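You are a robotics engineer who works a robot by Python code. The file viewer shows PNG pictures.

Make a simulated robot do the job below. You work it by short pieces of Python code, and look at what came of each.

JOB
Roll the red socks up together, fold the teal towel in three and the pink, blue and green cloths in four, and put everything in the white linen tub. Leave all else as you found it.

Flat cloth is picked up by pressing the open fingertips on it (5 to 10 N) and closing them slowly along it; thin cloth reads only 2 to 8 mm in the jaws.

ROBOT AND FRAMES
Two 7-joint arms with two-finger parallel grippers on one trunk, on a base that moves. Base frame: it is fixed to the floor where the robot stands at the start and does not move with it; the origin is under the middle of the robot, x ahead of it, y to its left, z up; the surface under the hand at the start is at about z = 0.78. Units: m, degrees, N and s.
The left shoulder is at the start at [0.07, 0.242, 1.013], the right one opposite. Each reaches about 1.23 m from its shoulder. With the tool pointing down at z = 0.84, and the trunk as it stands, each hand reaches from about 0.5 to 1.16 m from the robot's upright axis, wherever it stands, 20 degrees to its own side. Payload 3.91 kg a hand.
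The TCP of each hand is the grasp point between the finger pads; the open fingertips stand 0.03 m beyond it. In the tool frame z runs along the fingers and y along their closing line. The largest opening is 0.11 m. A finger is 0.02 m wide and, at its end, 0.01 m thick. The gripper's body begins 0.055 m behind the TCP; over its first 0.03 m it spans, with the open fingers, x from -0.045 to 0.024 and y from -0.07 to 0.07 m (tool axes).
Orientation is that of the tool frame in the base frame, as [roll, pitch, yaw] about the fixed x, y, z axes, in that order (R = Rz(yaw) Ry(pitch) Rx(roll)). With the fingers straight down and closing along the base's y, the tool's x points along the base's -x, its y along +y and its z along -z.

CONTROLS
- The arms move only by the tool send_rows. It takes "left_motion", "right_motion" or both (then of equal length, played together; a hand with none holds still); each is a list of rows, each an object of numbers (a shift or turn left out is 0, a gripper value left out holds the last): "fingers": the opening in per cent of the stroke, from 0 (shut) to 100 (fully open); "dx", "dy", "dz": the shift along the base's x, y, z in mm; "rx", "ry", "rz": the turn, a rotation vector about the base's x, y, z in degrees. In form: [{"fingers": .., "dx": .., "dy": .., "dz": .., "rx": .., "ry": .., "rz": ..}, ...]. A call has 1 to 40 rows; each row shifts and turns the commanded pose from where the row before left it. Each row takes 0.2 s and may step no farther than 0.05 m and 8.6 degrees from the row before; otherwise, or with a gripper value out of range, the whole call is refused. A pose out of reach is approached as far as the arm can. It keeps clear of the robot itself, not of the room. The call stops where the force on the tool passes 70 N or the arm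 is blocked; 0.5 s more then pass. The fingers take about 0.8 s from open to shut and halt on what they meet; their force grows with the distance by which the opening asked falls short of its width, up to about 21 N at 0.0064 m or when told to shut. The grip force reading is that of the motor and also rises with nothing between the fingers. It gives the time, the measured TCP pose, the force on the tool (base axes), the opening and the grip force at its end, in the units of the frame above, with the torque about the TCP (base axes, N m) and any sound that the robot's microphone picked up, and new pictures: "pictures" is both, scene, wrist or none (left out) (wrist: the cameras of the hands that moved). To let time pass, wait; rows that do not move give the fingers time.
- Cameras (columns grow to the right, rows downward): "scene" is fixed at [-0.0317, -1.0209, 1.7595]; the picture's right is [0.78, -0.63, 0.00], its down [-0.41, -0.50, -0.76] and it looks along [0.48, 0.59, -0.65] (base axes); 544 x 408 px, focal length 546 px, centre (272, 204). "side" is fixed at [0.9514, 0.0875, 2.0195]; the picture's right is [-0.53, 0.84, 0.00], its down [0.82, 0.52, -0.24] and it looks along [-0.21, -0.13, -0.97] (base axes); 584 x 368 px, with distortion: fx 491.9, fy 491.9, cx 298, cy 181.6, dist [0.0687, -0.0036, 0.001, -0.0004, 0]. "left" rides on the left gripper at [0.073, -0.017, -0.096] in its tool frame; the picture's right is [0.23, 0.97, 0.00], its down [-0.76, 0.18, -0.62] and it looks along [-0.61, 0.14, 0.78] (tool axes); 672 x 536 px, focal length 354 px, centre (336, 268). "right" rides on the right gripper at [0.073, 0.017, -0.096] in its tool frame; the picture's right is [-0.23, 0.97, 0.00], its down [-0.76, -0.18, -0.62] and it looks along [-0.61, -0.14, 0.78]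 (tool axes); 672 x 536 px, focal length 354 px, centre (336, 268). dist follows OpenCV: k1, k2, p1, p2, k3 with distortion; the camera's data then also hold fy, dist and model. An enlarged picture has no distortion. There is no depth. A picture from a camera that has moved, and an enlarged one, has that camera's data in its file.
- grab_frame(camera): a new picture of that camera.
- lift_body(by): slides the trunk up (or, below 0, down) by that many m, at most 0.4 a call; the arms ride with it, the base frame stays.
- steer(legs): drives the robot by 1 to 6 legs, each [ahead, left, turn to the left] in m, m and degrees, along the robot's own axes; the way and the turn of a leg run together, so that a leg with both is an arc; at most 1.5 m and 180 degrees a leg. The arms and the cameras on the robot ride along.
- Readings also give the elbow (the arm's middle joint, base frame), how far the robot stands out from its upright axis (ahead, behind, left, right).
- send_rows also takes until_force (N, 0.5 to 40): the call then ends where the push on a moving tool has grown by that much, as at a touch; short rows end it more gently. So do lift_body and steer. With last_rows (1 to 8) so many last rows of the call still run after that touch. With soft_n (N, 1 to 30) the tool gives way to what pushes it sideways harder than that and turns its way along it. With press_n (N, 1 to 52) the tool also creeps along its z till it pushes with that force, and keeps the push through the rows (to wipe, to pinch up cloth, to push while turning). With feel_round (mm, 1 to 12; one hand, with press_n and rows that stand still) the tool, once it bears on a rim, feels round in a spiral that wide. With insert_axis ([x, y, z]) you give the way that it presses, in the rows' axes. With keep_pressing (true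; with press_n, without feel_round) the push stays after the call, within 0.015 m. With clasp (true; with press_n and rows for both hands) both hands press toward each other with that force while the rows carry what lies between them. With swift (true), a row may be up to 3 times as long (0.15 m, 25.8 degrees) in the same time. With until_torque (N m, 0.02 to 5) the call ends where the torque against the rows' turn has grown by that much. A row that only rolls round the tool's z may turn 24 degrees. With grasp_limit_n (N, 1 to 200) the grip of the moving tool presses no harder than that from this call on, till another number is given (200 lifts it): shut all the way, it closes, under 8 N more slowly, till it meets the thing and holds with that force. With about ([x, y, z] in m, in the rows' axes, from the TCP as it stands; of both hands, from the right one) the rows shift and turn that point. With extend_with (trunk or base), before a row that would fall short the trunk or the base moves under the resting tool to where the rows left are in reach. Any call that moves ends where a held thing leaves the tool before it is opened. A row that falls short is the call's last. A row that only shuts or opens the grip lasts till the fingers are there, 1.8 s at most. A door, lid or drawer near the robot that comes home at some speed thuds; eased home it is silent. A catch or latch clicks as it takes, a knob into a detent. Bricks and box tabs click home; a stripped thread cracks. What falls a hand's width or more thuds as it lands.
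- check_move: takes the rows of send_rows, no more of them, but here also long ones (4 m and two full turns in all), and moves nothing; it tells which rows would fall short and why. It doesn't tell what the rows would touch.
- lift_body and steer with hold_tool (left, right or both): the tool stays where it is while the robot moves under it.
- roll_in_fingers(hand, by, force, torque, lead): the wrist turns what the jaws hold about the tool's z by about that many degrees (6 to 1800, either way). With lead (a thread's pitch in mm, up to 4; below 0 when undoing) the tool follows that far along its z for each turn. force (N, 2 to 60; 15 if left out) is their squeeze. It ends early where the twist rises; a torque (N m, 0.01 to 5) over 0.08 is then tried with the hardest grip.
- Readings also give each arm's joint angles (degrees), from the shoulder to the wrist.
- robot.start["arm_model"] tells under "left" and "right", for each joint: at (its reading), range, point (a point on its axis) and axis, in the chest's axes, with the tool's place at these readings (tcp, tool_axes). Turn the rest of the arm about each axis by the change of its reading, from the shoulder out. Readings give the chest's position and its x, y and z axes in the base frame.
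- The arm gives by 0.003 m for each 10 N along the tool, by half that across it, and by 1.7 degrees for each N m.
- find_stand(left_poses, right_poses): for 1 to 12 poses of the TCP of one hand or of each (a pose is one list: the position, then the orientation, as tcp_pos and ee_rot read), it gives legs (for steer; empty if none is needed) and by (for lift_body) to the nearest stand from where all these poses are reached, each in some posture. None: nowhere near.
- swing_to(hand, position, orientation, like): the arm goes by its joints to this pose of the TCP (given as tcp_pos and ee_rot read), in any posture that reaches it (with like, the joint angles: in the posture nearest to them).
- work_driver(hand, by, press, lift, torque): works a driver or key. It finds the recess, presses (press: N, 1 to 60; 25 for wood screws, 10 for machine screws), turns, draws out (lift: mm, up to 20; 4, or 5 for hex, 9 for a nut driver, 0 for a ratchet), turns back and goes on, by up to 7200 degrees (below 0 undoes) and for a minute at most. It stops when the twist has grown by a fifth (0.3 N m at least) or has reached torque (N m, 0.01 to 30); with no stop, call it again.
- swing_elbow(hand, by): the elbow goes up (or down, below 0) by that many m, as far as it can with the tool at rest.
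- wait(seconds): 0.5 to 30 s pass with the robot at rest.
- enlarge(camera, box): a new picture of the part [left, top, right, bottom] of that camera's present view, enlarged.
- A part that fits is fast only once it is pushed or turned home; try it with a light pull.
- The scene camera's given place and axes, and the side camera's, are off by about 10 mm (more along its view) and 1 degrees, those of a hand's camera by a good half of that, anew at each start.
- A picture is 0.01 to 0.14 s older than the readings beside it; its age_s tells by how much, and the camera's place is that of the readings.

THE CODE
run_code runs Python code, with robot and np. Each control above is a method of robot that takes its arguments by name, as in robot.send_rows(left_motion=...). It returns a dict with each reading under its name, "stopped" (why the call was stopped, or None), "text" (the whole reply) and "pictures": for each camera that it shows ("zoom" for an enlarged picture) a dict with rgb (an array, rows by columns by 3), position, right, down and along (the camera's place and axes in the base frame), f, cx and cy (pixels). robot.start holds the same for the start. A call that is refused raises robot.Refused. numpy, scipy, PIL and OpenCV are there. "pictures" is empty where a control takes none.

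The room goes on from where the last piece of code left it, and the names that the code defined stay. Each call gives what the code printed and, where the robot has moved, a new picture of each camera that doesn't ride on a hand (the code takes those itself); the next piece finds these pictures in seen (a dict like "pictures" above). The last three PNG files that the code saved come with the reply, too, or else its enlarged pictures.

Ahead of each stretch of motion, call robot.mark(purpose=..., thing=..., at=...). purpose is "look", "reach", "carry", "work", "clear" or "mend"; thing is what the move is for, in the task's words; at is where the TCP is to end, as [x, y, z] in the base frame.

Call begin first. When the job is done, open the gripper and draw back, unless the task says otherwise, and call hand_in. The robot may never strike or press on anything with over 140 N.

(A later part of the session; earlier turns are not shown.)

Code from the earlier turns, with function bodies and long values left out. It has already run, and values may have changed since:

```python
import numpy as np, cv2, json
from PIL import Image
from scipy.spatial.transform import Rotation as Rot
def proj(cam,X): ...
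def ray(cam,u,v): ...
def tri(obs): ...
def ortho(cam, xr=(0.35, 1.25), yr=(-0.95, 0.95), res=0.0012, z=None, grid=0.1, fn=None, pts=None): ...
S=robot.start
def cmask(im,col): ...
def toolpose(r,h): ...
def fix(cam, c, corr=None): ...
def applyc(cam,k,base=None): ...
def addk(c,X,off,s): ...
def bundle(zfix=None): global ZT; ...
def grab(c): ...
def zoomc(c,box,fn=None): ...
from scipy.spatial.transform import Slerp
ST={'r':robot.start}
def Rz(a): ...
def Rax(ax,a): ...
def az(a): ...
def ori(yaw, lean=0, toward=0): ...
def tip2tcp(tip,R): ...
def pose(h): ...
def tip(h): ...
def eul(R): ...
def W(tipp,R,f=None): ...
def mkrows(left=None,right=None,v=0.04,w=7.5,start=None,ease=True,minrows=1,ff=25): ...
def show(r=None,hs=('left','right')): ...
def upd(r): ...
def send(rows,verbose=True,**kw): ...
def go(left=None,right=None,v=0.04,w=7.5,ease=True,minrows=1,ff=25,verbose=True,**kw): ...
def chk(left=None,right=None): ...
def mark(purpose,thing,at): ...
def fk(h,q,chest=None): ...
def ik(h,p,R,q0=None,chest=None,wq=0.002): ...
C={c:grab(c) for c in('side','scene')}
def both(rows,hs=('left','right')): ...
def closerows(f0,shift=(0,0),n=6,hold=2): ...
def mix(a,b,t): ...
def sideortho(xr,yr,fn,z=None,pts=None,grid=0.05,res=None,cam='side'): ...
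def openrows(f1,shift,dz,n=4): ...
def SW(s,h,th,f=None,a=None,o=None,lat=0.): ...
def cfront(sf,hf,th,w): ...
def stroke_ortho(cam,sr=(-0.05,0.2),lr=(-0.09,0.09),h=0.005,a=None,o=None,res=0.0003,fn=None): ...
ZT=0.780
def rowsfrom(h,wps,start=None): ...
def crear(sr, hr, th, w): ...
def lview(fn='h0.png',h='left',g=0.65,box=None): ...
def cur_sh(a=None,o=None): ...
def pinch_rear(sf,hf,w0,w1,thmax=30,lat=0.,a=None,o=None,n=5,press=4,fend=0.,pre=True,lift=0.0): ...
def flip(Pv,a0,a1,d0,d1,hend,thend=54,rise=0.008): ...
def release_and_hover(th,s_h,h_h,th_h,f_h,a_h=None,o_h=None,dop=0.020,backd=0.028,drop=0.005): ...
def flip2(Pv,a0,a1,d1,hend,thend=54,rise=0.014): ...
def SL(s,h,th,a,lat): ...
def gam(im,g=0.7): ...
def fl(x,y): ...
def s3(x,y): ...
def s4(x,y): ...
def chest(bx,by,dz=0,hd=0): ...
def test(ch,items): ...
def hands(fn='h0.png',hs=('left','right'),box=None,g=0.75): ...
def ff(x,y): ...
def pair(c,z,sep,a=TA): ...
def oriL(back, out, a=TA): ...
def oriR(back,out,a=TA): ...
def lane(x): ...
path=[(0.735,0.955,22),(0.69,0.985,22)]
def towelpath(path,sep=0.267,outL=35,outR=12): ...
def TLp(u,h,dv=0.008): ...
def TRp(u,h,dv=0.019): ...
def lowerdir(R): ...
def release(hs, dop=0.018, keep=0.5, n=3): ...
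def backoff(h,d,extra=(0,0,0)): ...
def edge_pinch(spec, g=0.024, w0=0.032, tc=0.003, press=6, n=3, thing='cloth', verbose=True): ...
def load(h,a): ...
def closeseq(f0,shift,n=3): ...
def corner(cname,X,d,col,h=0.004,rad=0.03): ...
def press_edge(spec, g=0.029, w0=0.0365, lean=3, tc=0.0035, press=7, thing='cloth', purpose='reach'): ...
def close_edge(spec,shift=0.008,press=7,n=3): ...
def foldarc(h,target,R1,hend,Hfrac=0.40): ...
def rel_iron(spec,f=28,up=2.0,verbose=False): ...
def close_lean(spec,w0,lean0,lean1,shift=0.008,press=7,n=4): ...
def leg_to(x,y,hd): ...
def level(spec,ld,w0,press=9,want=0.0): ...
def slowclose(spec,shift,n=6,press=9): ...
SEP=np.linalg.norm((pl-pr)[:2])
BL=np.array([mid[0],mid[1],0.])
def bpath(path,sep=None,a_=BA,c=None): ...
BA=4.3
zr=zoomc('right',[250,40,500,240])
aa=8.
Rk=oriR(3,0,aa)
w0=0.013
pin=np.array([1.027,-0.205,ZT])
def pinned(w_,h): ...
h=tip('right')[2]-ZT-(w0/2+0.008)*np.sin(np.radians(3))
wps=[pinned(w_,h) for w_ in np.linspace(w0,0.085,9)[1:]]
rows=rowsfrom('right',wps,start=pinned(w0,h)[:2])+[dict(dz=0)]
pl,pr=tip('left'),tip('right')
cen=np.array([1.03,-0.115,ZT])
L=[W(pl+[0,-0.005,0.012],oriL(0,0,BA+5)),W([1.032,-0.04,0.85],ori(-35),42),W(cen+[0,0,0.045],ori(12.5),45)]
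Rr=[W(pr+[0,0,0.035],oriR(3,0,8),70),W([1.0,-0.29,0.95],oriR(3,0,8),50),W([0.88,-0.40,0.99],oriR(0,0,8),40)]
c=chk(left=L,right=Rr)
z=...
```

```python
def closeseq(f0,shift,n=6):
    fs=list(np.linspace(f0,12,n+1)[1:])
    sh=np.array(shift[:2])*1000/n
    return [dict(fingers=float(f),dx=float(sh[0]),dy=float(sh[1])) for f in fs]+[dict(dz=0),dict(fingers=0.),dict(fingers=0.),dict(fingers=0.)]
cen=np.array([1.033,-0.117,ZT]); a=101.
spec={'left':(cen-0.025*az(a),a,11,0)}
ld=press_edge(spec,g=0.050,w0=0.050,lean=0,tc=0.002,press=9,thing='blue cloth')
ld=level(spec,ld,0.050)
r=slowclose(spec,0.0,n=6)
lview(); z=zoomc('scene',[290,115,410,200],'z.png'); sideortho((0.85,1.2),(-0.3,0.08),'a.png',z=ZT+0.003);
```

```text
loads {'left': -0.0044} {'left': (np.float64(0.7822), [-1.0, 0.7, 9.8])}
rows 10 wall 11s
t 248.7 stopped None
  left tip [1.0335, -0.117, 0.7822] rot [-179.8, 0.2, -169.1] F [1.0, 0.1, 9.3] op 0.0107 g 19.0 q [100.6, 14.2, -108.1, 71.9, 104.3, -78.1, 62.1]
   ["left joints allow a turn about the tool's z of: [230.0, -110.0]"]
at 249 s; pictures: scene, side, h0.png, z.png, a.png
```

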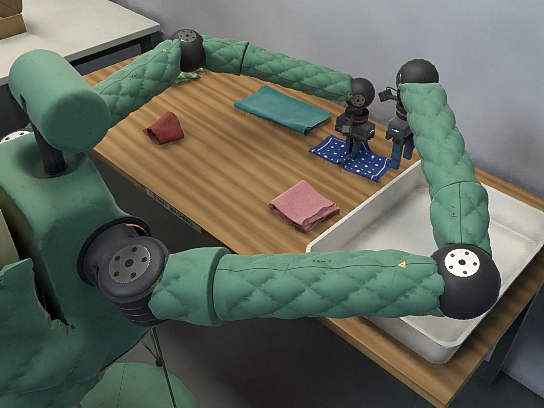

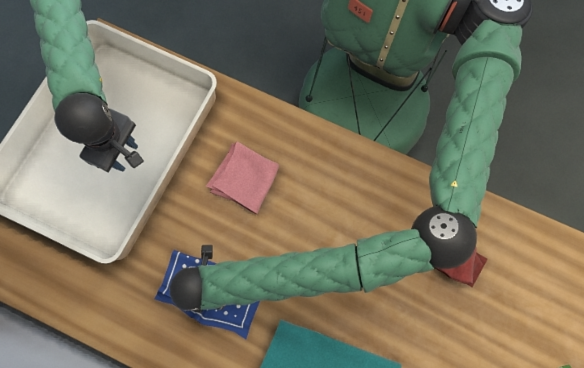

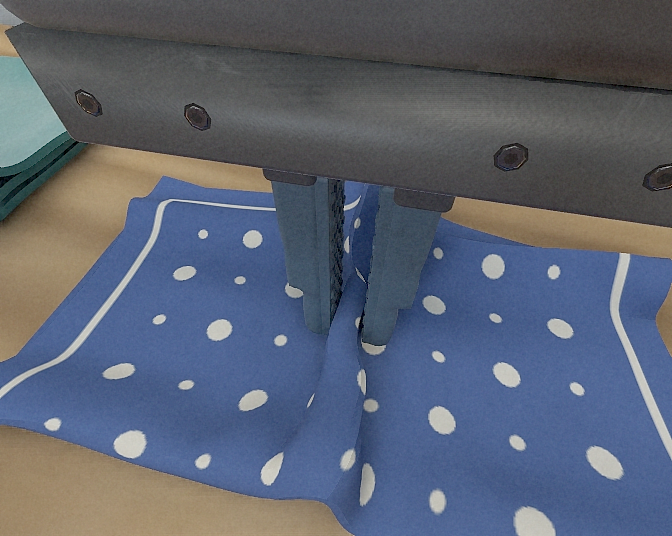

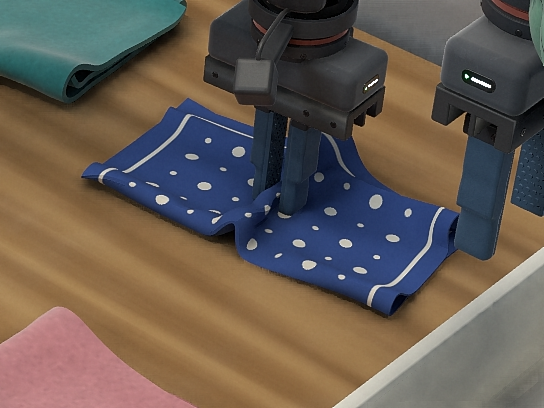

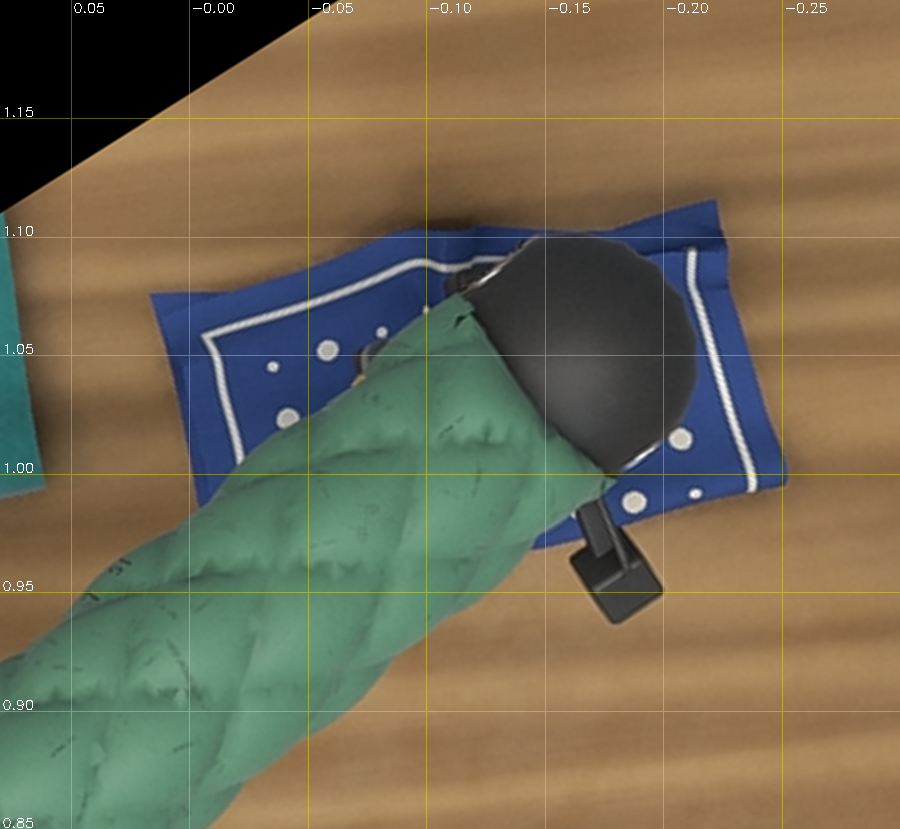

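```python
p0=tip('left'); p0[2]=ZT; e=az(101)
L=[W(p0+[0,0,0.04],ori(11)),W(p0-0.025*e+[0,0,0.11],ori(11)),W(p0-0.09*e+[0,0,0.148],ori(11))]
Rr=None
c=chk(left=L)
if 'every row' in c['text']:
    mark('work','blue cloth',L[-1][0])
    r=go(left=L,v=0.02,w=8)
    hands(); z=zoomc('scene',[320,95,420,190],'z.png')
```

```text
check 5 every row is in reach
rows 11 wall 6s
t 251.7 stopped None
  left tip [1.0503, -0.2055, 0.9235] rot [-180.0, 0.0, -169.1] F [0.1, 0.0, -0.2] op 0.0107 g 18.4 q [106.2, 4.8, -102.8, 60.2, 109.2, -87.9, 60.7]
   ["left joints allow a turn about the tool's z of: [230.0, -130.0]"]
at 252 s; pictures: scene, side, h0.png, z.png
```

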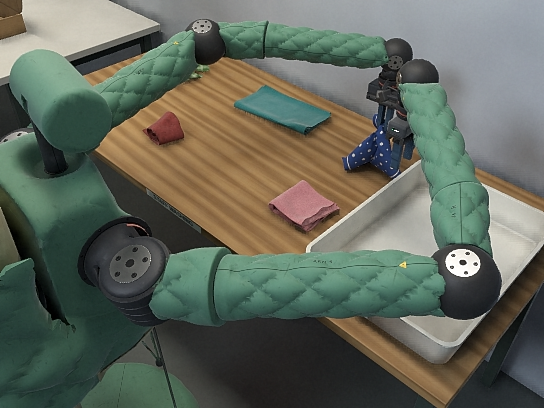

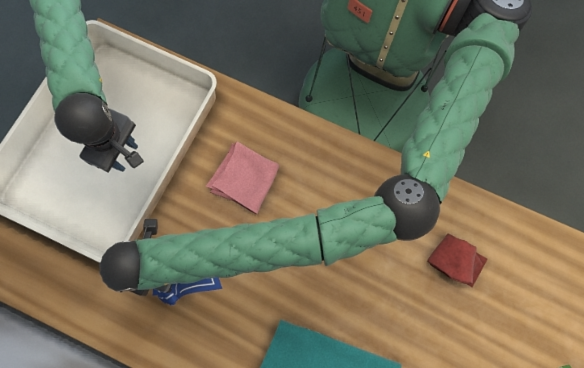

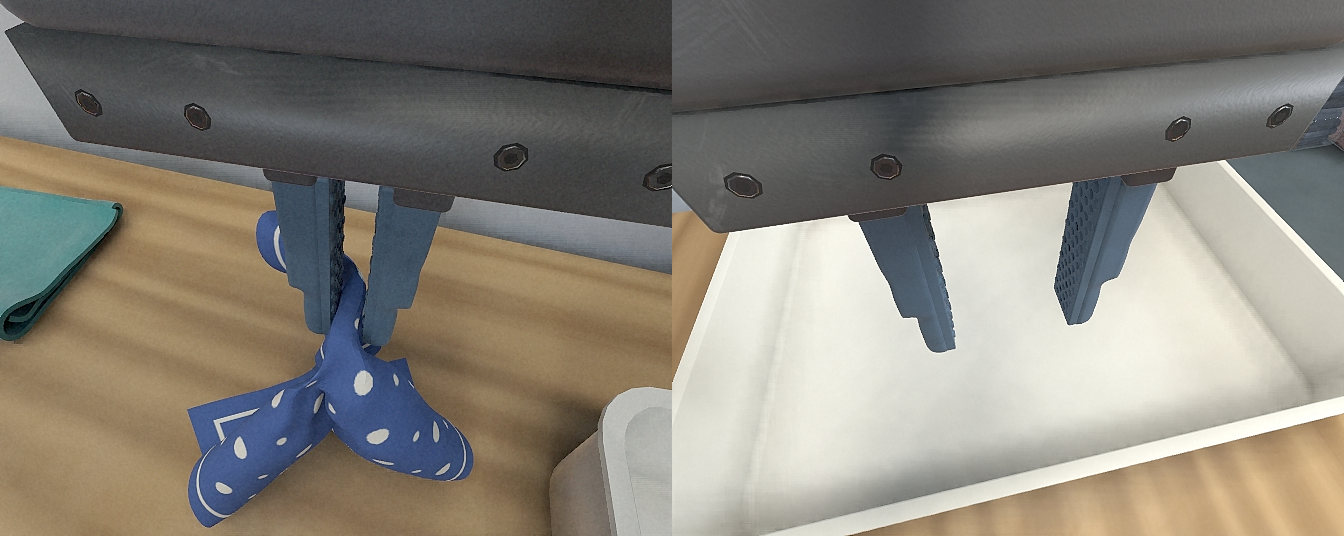

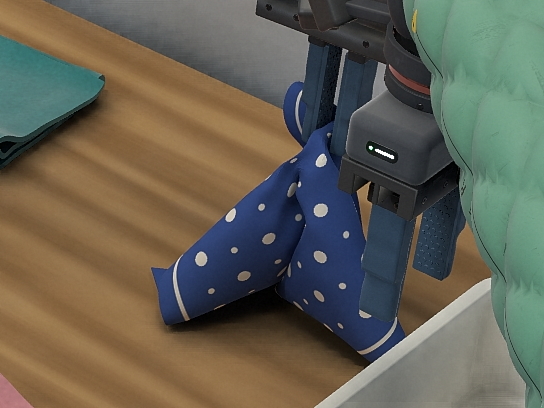

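```python
L=[W(p0-0.03*e+[0,0,0.125],ori(11)),W(p0-0.003*e+[0,0,0.09],ori(11)),W(p0+[0,0,0.04],ori(11)),W(p0+[0,0,0.007],ori(11))]
mark('mend','blue cloth',L[-1][0])
r=go(left=L,v=0.018,w=8)
lview(); z=zoomc('scene',[290,115,410,200],'z.png'); sideortho((0.85,1.2),(-0.3,0.08),'a.png',z=ZT+0.003);
```

```text
rows 13 wall 8s
t 255.1 stopped None
  left tip [1.0337, -0.1162, 0.791] rot [-180.0, 0.2, -169.1] F [0.0, 0.2, 6.5] op 0.0107 g 18.6 q [101.0, 14.2, -107.8, 71.8, 104.5, -78.8, 62.0]
   ["left joints allow a turn about the tool's z of: [230.0, -110.0]"]
at 255 s; pictures: scene, side, h0.png, z.png, a.png
```

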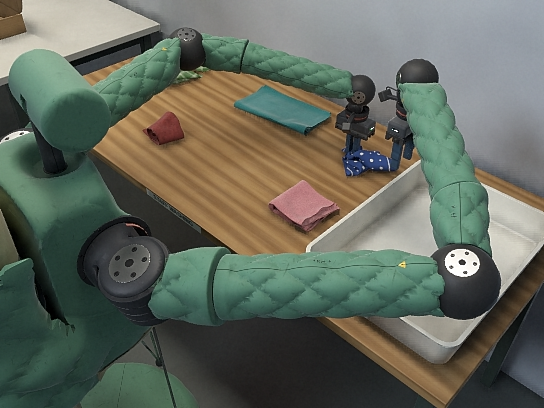

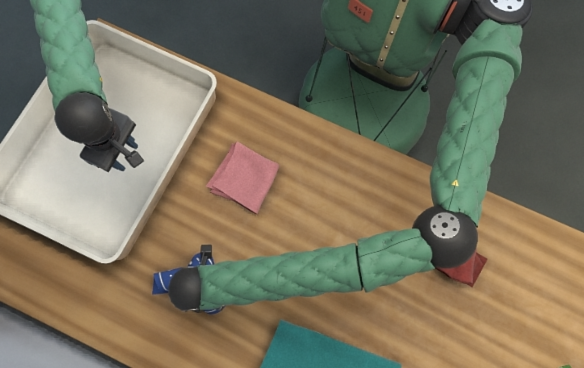

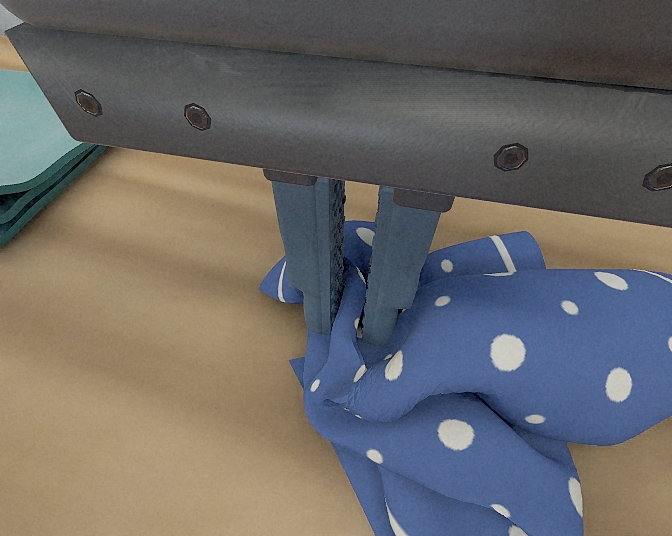

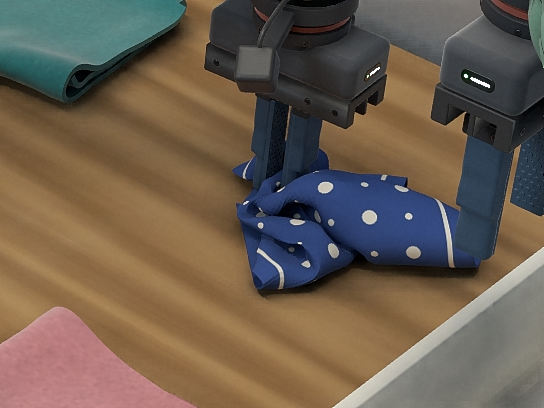

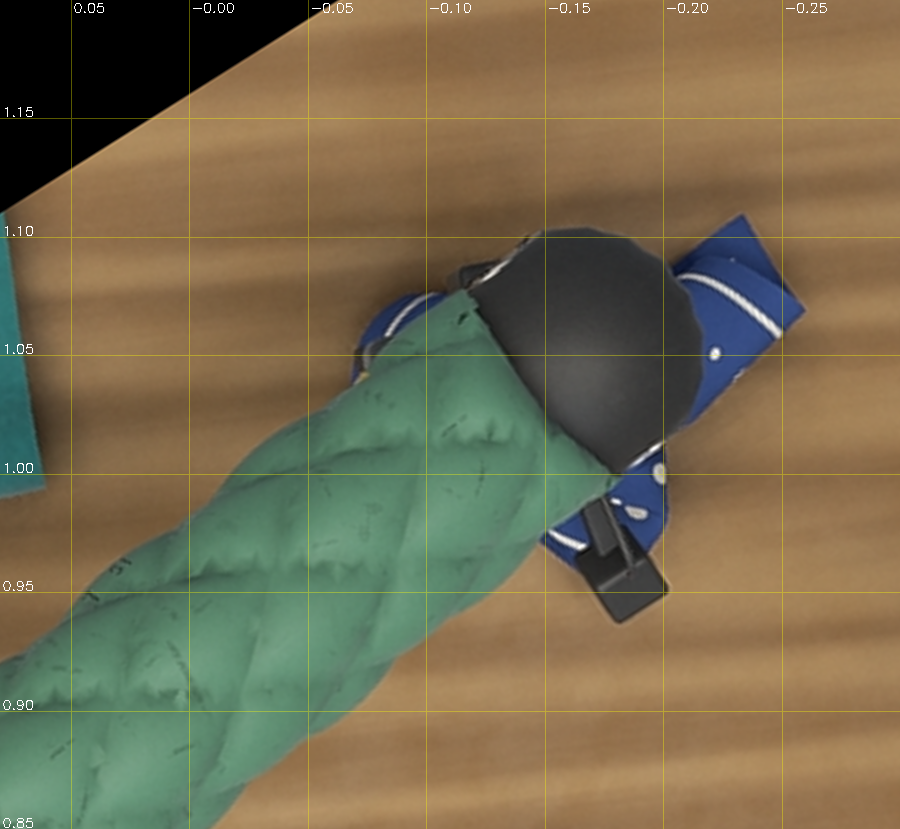

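```python
L=[W(p0+[0,-0.01,0.10],ori(11)),W([0.97,-0.08,0.99],ori(11)),W([0.90,-0.03,1.04],ori(11))]
mark('mend','blue cloth',L[-1][0])
r=go(left=L,v=0.03,w=8)
lview(); z=zoomc('scene',[240,30,380,135],'z.png'); zs=zoomc('side',[190,220,330,320],'a.png')
```

```text
rows 13 wall 8s
t 258.1 stopped None
  left tip [0.9005, -0.0301, 1.0358] rot [179.9, -0.3, -168.8] F [-0.1, 0.2, -0.1] op 0.0107 g 18.1 q [117.2, 29.1, -100.9, 91.7, 113.4, -92.0, 68.6]
   ["left joints allow a turn about the tool's z of: [240.0, -120.0]"]
at 261 s; pictures: scene, side, h0.png, z.png, a.png
```

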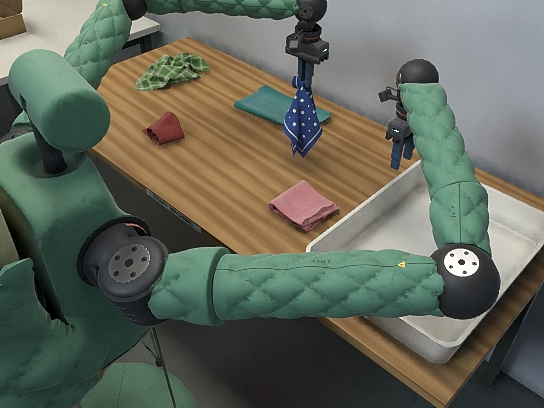

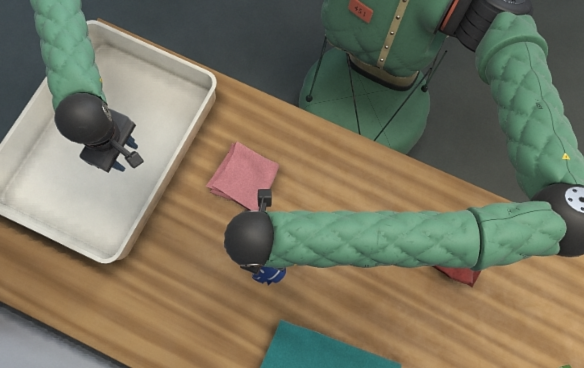

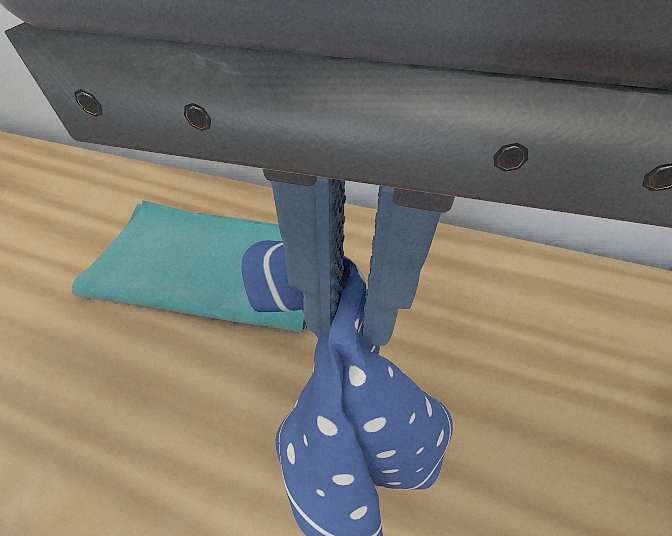

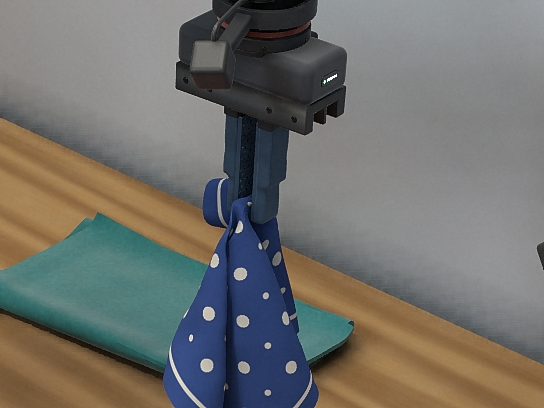

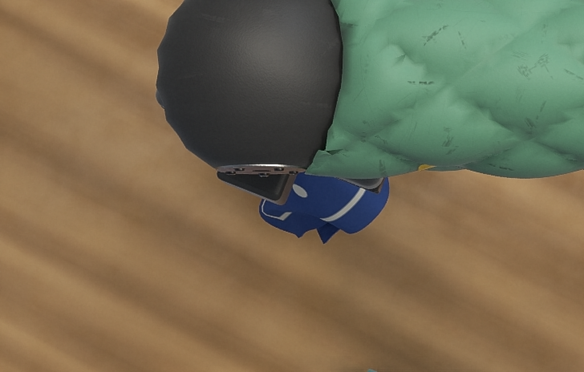

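```python
show()
```

```text
t 258.1 stopped None
  left tip [0.9005, -0.0301, 1.0358] rot [179.9, -0.3, -168.8] F [-0.1, 0.2, -0.1] op 0.0107 g 18.1 q [117.2, 29.1, -100.9, 91.7, 113.4, -92.0, 68.6]
  right tip [0.8807, -0.4001, 0.9883] rot [179.6, 0.0, 98.1] F [0.0, 0.3, -0.7] op 0.0444 g 0.0 q [108.9, 54.9, -92.5, 103.6, -77.0, 99.5, -45.1]
at 261 s; pictures: none, as the robot has not moved
```

```python
c=grab('scene'); Image.fromarray(c['rgb']).resize((1088,816),Image.LANCZOS).save('sc.png')
z=zoomc('scene',[235,60,365,175],'scz.png')
hands('h.png')
```

```text
at 261 s; pictures: sc.png, scz.png, h.png
```

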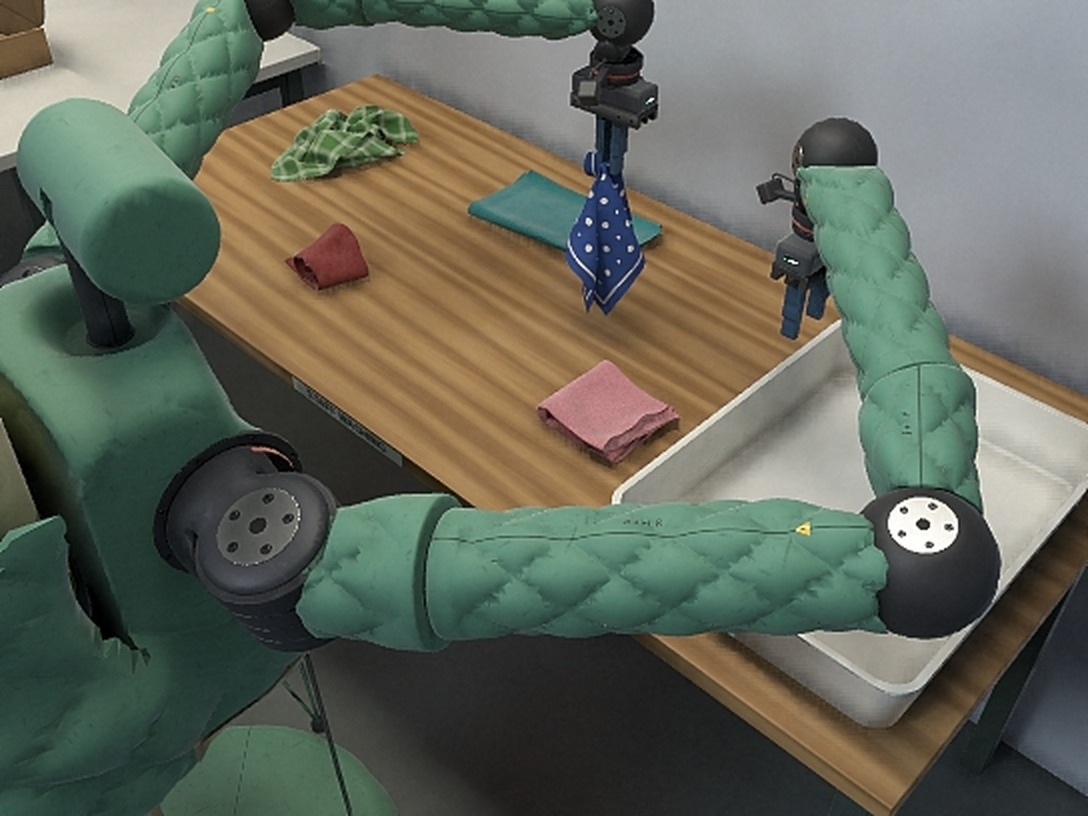

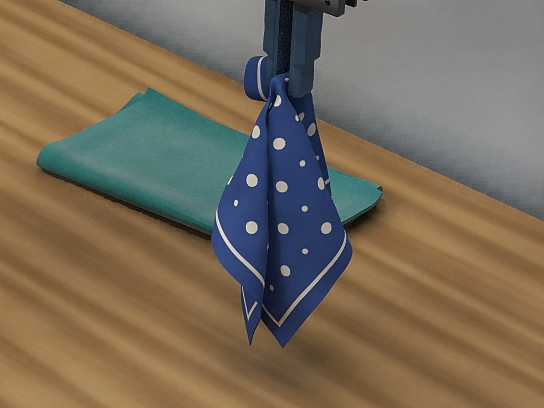

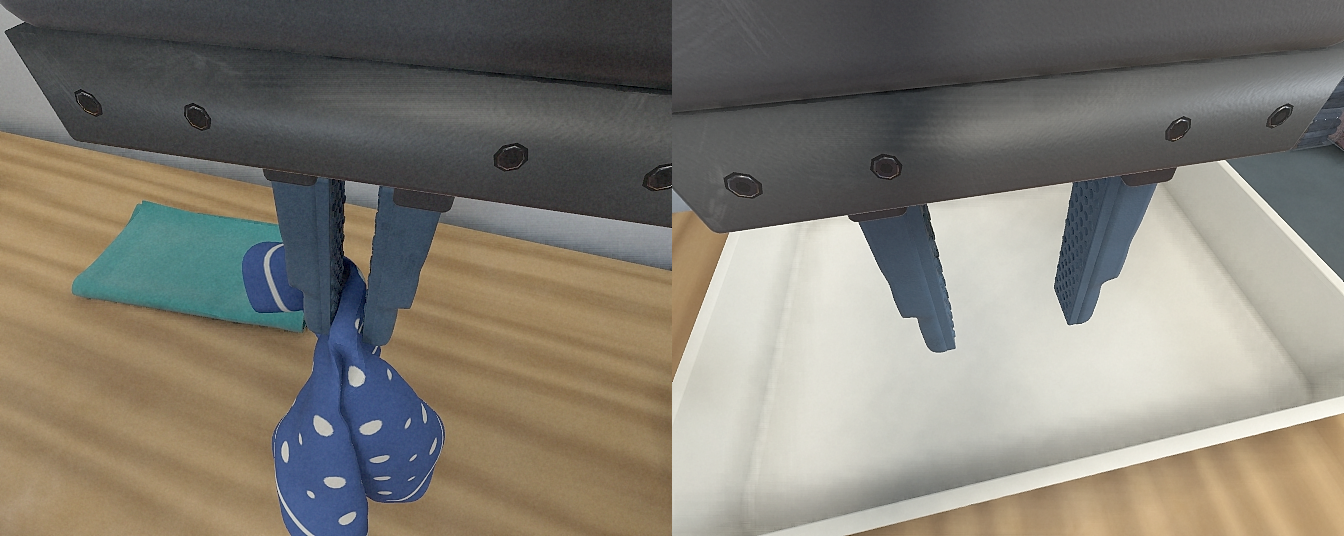

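```python
cs=grab('side'); Image.fromarray(cs['rgb']).resize((1168,736),Image.LANCZOS).save('sd.png')
uv,_=proj(cs,np.array([0.9,-0.03,0.92])); print(uv)
C['sidez']=zoomc('side',[uv[0]-70,uv[1]-45,uv[0]+70,uv[1]+45])
C['scenez']=zoomc('scene',[258,70,348,162])
Image.fromarray(gam(C['sidez']['rgb'],0.8)).resize((1168,736),Image.LANCZOS).save('sdz.png')
im=Image.fromarray(gam(C['scenez']['rgb'],0.8)); print(im.size); im.resize((im.size[0]*2,im.size[1]*2),Image.LANCZOS).save('scz.png')
```

```text
[267.13866269 259.37380623]
(544, 408)
at 261 s; pictures: sd.png, sdz.png, scz.png
```

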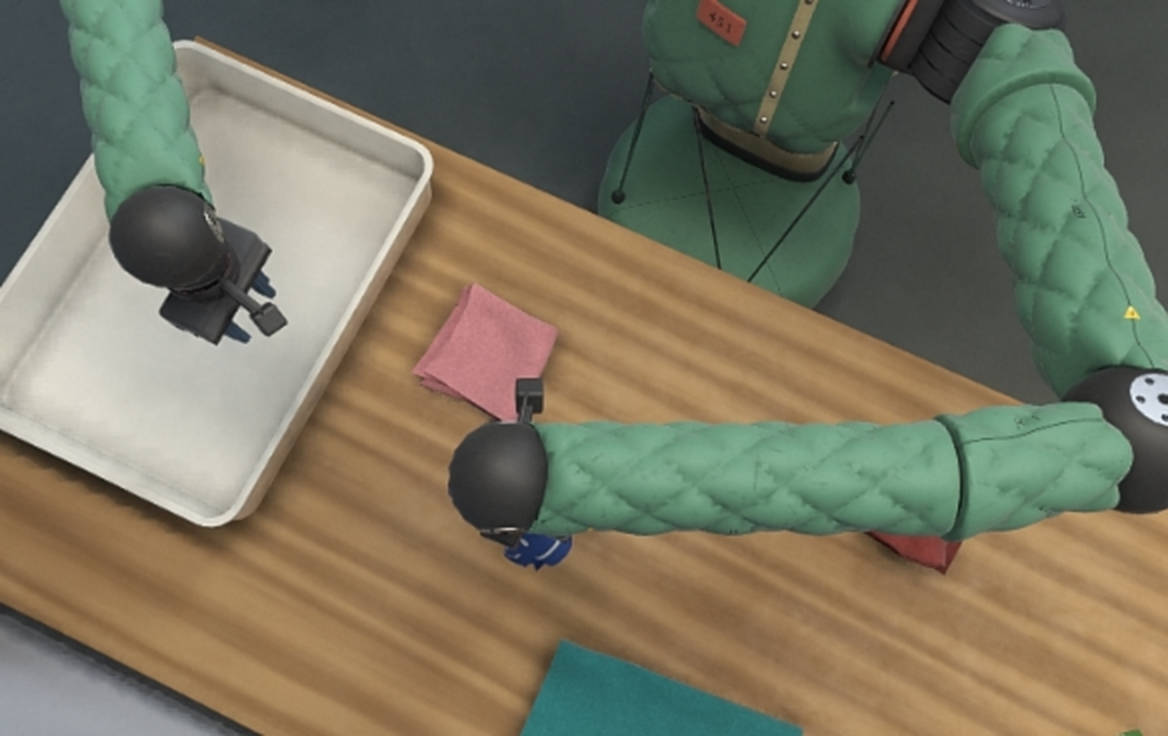

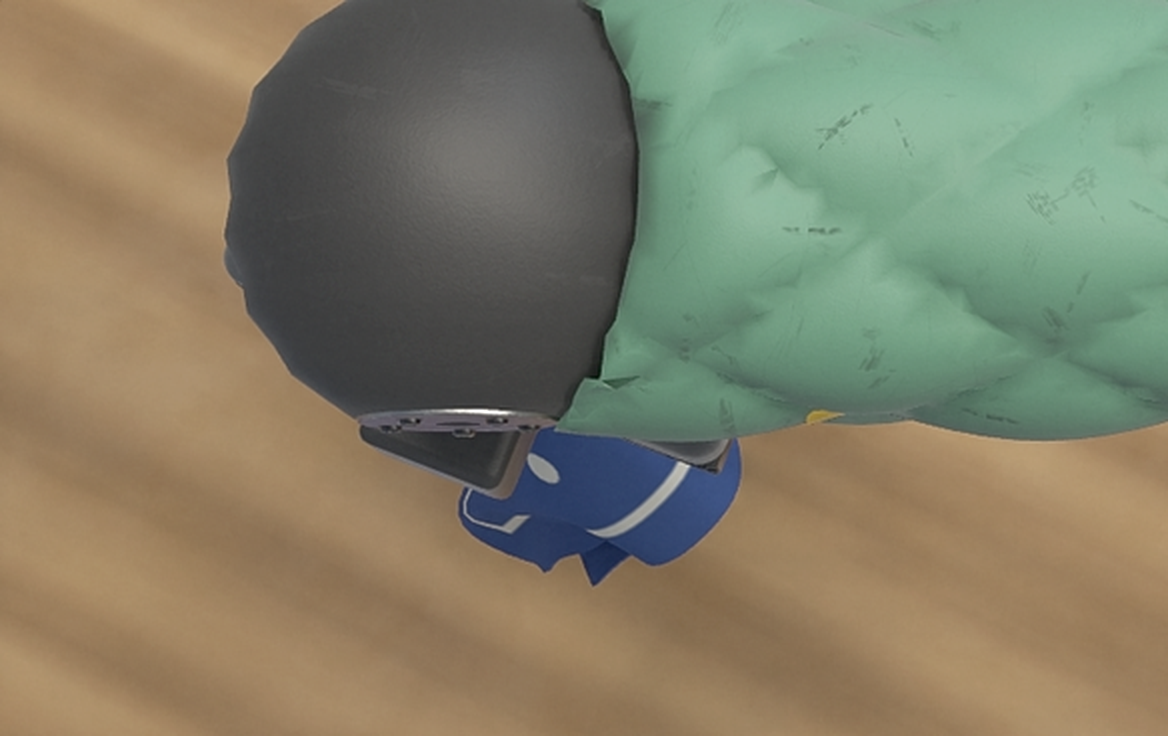

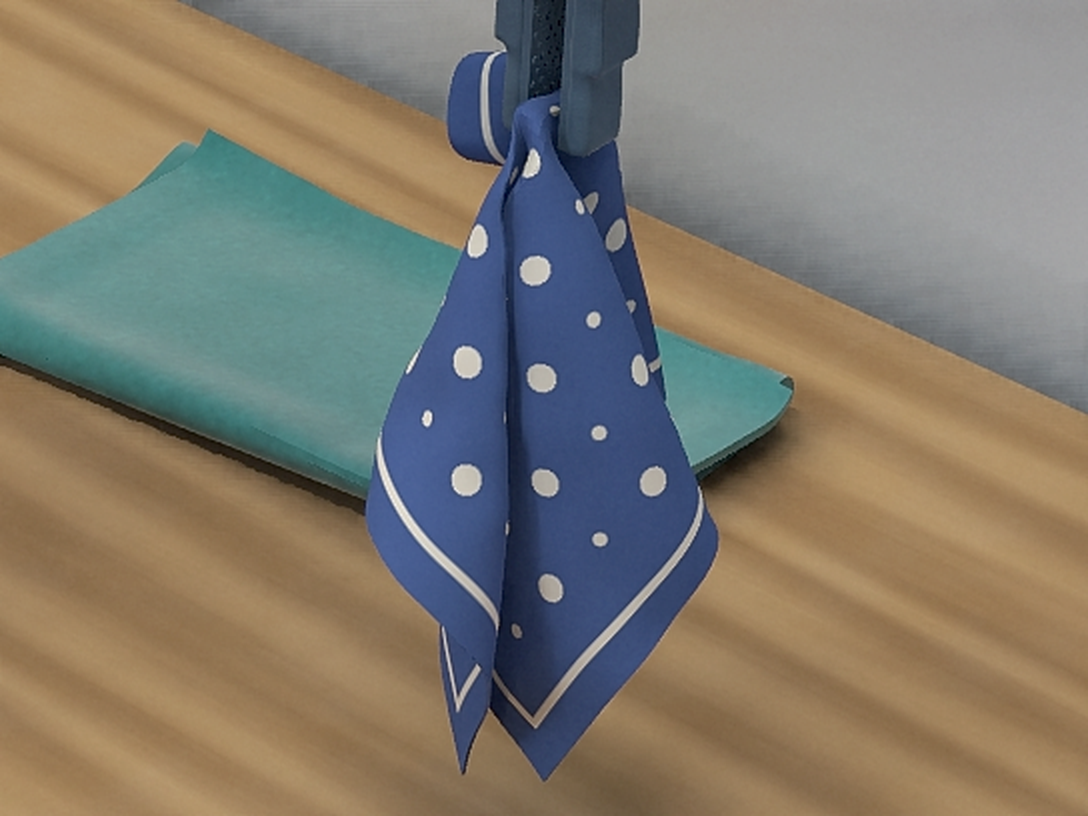

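```python
C['left']=grab('left')
C['leftz']=zoomc('left',[190,0,440,200])
im=Image.fromarray(gam(C['leftz']['rgb'][::-1,::-1],0.7)); print(im.size); im.resize((im.size[0]*2,im.size[1]*2),Image.LANCZOS).save('lz.png')
for h in ('left','right'):
    print(h,[ (j['range']) for j in S['arm_model'][h]['joints']] if 'joints' in S['arm_model'][h] else S['arm_model'][h])
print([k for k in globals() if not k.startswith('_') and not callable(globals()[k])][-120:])
print(BL,BA,SEP)
```

```text
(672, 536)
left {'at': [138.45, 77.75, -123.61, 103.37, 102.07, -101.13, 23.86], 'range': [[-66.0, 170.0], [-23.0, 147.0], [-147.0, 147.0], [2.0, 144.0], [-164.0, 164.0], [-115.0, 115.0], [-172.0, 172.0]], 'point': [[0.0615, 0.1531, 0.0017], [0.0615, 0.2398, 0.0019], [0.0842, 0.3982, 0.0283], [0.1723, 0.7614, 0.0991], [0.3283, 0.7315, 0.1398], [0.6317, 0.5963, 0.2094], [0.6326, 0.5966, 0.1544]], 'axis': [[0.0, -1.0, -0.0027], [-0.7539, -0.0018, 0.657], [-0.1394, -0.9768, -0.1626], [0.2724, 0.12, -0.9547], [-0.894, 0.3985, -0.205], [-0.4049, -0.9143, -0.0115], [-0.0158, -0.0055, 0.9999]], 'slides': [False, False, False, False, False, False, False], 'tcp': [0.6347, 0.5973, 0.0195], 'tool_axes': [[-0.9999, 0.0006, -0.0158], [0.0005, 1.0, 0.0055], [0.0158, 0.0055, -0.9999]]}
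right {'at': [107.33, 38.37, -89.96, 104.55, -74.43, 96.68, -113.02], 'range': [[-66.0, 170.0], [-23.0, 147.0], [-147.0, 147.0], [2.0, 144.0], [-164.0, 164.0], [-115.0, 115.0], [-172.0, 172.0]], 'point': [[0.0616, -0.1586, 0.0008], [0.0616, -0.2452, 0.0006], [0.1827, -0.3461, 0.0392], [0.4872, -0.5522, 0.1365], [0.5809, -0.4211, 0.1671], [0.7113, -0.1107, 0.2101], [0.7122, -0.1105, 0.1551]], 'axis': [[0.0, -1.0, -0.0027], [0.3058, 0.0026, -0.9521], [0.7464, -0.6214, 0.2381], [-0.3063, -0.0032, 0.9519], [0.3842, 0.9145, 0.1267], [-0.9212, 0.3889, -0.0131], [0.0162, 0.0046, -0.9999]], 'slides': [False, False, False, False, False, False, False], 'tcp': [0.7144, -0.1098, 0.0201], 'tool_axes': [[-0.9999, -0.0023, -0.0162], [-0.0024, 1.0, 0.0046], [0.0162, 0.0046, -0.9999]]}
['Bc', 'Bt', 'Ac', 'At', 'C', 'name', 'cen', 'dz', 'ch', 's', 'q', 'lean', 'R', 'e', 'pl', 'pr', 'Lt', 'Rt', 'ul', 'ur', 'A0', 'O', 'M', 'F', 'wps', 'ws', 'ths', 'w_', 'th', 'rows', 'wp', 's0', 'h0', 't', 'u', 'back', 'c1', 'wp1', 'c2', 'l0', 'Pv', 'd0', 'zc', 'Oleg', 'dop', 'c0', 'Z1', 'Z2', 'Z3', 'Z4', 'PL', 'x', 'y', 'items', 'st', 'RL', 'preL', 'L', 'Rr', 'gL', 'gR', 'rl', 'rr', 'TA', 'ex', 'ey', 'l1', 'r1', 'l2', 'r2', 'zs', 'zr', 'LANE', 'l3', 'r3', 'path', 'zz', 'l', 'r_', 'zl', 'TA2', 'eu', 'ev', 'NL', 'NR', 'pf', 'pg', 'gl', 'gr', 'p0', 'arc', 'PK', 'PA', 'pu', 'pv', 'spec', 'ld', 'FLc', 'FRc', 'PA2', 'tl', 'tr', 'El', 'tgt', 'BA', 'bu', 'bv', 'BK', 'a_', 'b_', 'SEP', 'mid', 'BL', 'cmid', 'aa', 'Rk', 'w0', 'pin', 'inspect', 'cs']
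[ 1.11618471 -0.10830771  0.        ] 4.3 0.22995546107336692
at 261 s; pictures: lz.png
```

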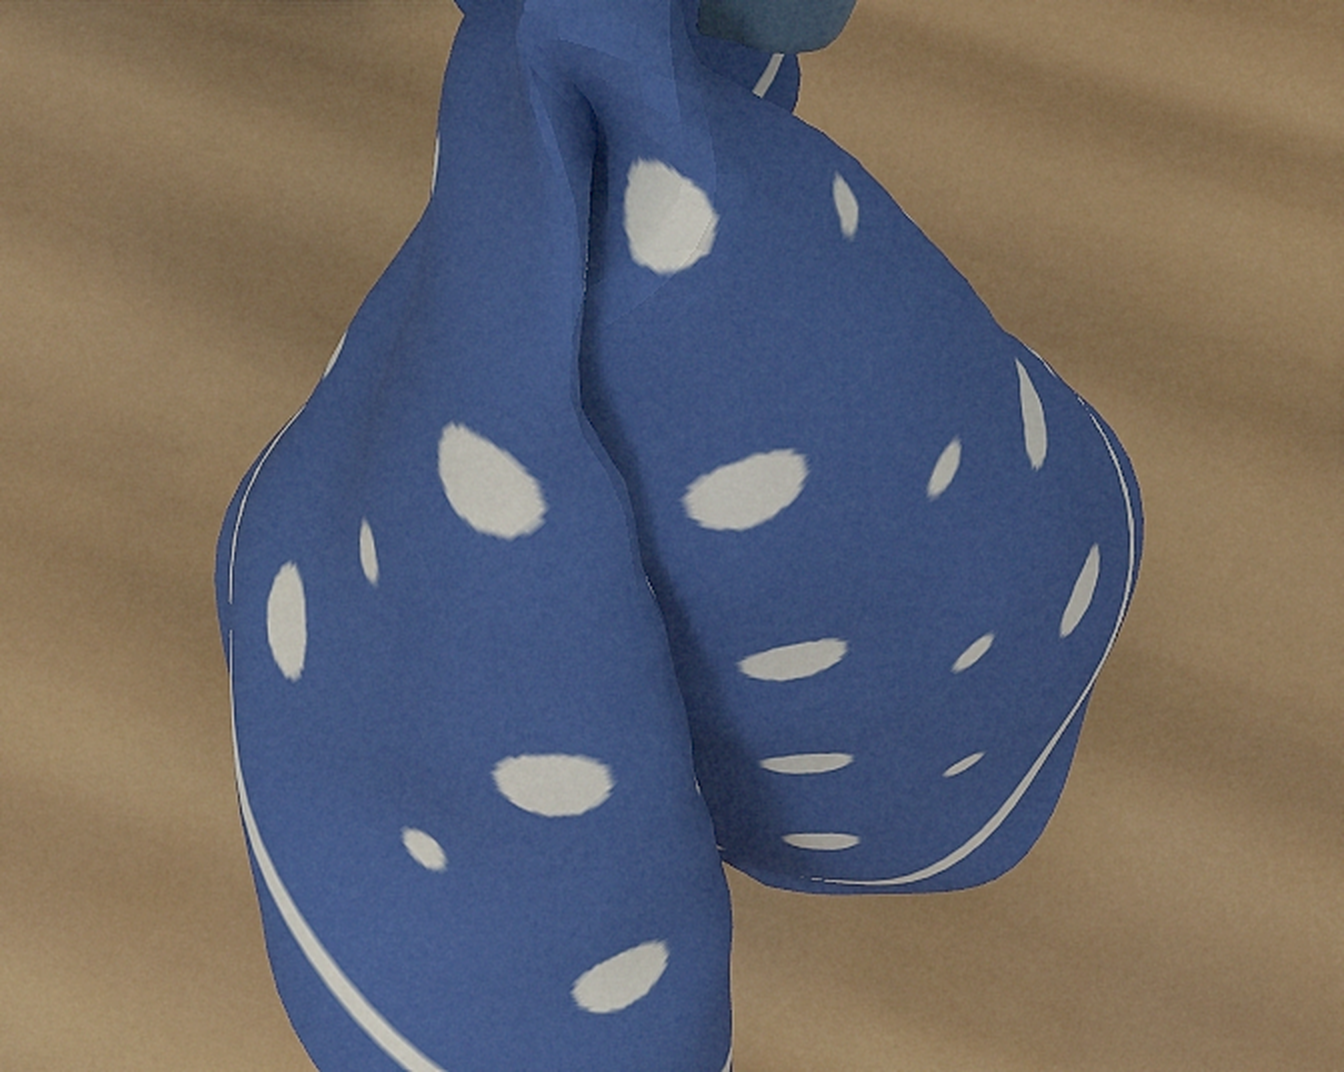

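```python
def fl2(x,y): return (672-x/2,536-y/2)
prs=[((533,163),(668,215)),((535,270),(745,490)),((541,377),(793,660)),((544,482),(807,763)),((550,588),(821,841)),
((580,206),(845,205)),((593,319),(944,468)),((599,433),(973,652)),((600,539),(964,764)),((640,370),(1031,413)),((652,481),(1080,590))]
P=[]
for a,b in prs:
    X,e=tri([(C['scenez'],a[0]/2,a[1]/2),(C['leftz'],*fl2(*b))]); P.append(X); print(np.round(X,4),e)
P=np.array(P)
print(np.linalg.norm(np.diff(P[:5],axis=0),axis=1))
Q=P[[2,3,4,7,8]]; c=Q.mean(0); n=np.linalg.svd(Q-c)[2][2]; print(c,n,np.degrees(np.arctan2(n[1],n[0])))
def onplane(cam,u,v,c,n):
    d=ray(cam,u,v); return cam['position']+d*((c-cam['position'])@n)/(d@n)
for nm,(u,v) in dict(corner=(545,782),linec=(536,726),edgeR=(640,650),edgeL=(492,712)).items(): print(nm,np.round(onplane(C['scenez'],u/2,v/2,c,n),4))
print(path)
```

```text
[ 0.8789 -0.0408  1.0365] [array([0.9, 0.1]), array([ 3.1, -2.1])]
[ 0.8729 -0.0509  1.006 ] [array([1.3, 0. ]), array([ 4.1, -2.7])]
[ 0.8702 -0.0591  0.9729] [array([1.4, 0. ]), array([ 4.1, -2.6])]
[ 0.8691 -0.0646  0.9378] [array([1.7, 0. ]), array([ 4.4, -2.9])]
[ 0.8686 -0.0706  0.9013] [array([1.7, 0. ]), array([ 3.8, -2.4])]
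[ 0.8902 -0.051   1.0224] [array([ 1.1, -0.1]), array([ 3.3, -2.6])]
[ 0.8852 -0.0653  0.991 ] [array([ 1.4, -0.1]), array([ 4., -3.])]
[ 0.8813 -0.0752  0.9562] [array([ 1.4, -0.1]), array([ 3.7, -2.7])]
[ 0.8789 -0.0812  0.921 ] [array([ 1.5, -0. ]), array([ 3.5, -2.4])]
[ 0.8997 -0.0728  0.9711] [array([ 1.4, -0.2]), array([ 3.4, -2.7])]
[ 0.8959 -0.0857  0.9383] [array([ 1.6, -0.2]), array([ 3.9, -3. ])]
[0.0326375  0.03424117 0.03553945 0.0369417 ]
[ 0.87364779 -0.07011648  0.93783108] [-0.77698829 -0.61708662  0.12447207] -141.54328357584757
corner [ 0.8629 -0.0779  0.8319]
linec [ 0.8621 -0.073   0.8517]
edgeR [ 0.885  -0.0953  0.8836]
edgeL [ 0.8532 -0.0612  0.8547]
[(0.735, 0.955, 22), (0.69, 0.985, 22)]
at 261 s; pictures: none, as the robot has not moved
```

```python
def oriH(h,el,roll=0):
    z=np.cos(np.radians(el))*az(h)+np.array([0,0,np.sin(np.radians(el))])
    x=-np.sin(np.radians(el))*az(h)+np.array([0,0,np.cos(np.radians(el))])
    R=np.array([x,np.cross(z,x),z]).T
    return Rax(z,roll)@R
print(np.round(oriH(98,-90)-oriR(0,0,8),3).max())
def simpath(h,wps,q0=None,ch=None,n=6,pr=True):
    r=ST['r']; q=np.array(r[h+'_joint angles'] if q0 is None else q0,float)
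    ch=ch or (np.array(r['chest position']),np.array(r['chest axes']).T)
    p,R=pose(h)
    for w in wps:
        sl=Slerp([0,1],Rot.from_matrix(np.array([R,w[1]])))
        for t in np.linspace(0,1,n+1)[1:]:
            q,e=ik(h,p*(1-t)+w[0]*t,sl(t).as_matrix(),q,ch)
        p,R=w[0],w[1]
        if pr: print(h,np.round(p,3),'err %.2f'%e,np.round(q).astype(int).tolist())
    return q
Bp=np.array([0.88,-0.107,1.126])
for hd in (60,75,90):
  print(hd)
  Rg=oriH(hd,38)
  Rr=[W((0.86,-0.33,1.02),oriH(hd+5,-45),45),W((0.85,-0.25,1.05),oriH(hd,0)),W(Bp-0.07*Rg[:,2],Rg)]
  simpath('right',Rr); r=chk(right=Rr)
```

```text
-0.0
60
right [ 0.851 -0.349  1.041] err 0.00 [101, 66, -85, 114, -69, 58, -14]
right [ 0.835 -0.276  1.05 ] err 0.00 [91, 69, -86, 125, -78, 4, -9]
right [ 0.841 -0.175  1.064] err 0.00 [81, 54, -86, 121, -83, -39, -17]
check 18 every row is in reach
75
right [ 0.856 -0.351  1.041] err 0.00 [99, 64, -83, 109, -58, 65, -33]
right [ 0.842 -0.279  1.05 ] err 0.00 [72, 65, -64, 118, -31, 24, -59]
right [ 0.86  -0.183  1.064] err 0.00 [39, 33, -29, 114, -21, 20, -88]
check 17 every row is in reach
90
right [ 0.862 -0.351  1.041] err 0.00 [97, 61, -81, 103, -50, 73, -49]
right [ 0.85 -0.28  1.05] err 0.00 [74, 62, -65, 110, -18, 42, -71]
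right [ 0.88  -0.186  1.064] err 0.00 [49, 38, -40, 106, 2, 35, -98]
check 17 every row is in reach
at 261 s; pictures: scene, side
```

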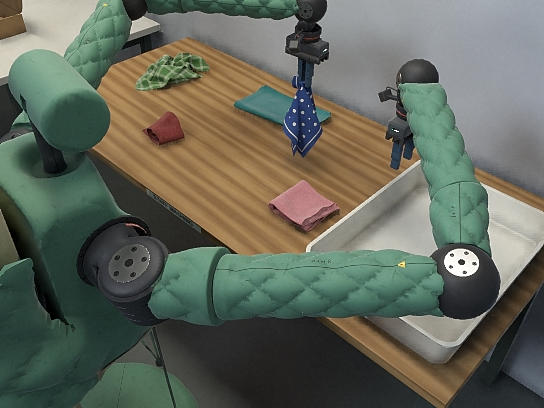

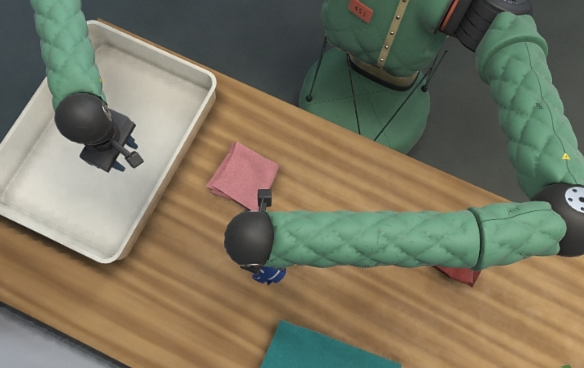

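```python
Bp=np.array([0.891,-0.003,1.10]); hd=58; Rg=oriH(hd,35)
L=[W((0.915,-0.027,1.16),ori(-12)),W((0.935,-0.023,1.26),ori(-40)),W((0.95,-0.02,1.304),ori(-59))]
Rr=[W((0.85,-0.30,1.02),oriH(hd+12,-50),45),W((0.83,-0.19,1.03),oriH(hd-2,-8)),W(Bp-0.09*Rg[:,2]+[0,0,0.01],oriH(hd,28))]
simpath('left',L); q=simpath('right',Rr); print([np.round(x,3) for x in fk('right',q)[2]]); r=chk(L,Rr)
print(ST['r']['text'])
```

```text
left [ 0.915 -0.027  1.19 ] err 0.00 [120, 26, -95, 80, 116, -102, 41]
left [ 0.935 -0.023  1.29 ] err 0.00 [122, 21, -91, 67, 115, -111, 7]
left [ 0.95  -0.02   1.334] err 0.00 [126, 17, -95, 59, 118, -112, -17]
right [ 0.843 -0.318  1.043] err 0.00 [102, 62, -85, 114, -69, 64, -15]
right [ 0.813 -0.215  1.034] err 0.00 [79, 62, -71, 129, -125, 23, 37]
right [ 0.838 -0.088  1.044] err 0.00 [42, 29, -38, 122, -161, 12, 37]
[array([ 0.193, -0.286,  1.012]), array([ 0.198, -0.373,  1.011]), array([ 0.297, -0.445,  0.905]), array([ 0.556, -0.594,  0.67 ]), array([ 0.641, -0.479,  0.751]), array([ 0.749, -0.23 ,  0.955]), array([ 0.775, -0.189,  0.981])]
check 17 every row is in reach
time: 258.1
left_tcp_pos: [0.9007, -0.0301, 1.0658]
left_ee_rot: [179.9, -0.3, -168.8]
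left_contact_force: [-0.1, 0.2, -0.1]
left_moment: [-0.02, -0.03, 0.0]
left_opening: 0.0107
left_grip_force: 18.1
left_joint angles: [117.2, 29.1, -100.9, 91.7, 113.4, -92.0, 68.6]
left_elbow: [0.592, 0.373, 1.23]
right_tcp_pos: [0.8805, -0.4001, 1.0183]
right_ee_rot: [179.6, 0.0, 98.1]
right_contact_force: [0.0, 0.3, -0.7]
right_moment: [-0.05, 0.0, 0.0]
right_opening: 0.0444
right_grip_force: 0.0
right_joint angles: [108.9, 54.9, -92.5, 103.6, -77.0, 99.5, -45.1]
right_elbow: [0.544, -0.769, 1.121]
left joints allow a turn about the tool's z of: [240.0, -120.0]
trunk travel left (down, up): [-0.458, 0.482]
robot x, y, heading: [0.108, -0.1357, 3.4]
stands out: [0.85, 0.27, 0.56, 0.75]
chest position: [0.1219, -0.1315, 1.0117]
chest axes: [[0.9982, 0.06, -0.0099], [-0.06, 0.9982, 0.0018], [0.01, -0.0012, 0.9999]]
at 261 s; pictures: scene, side
```

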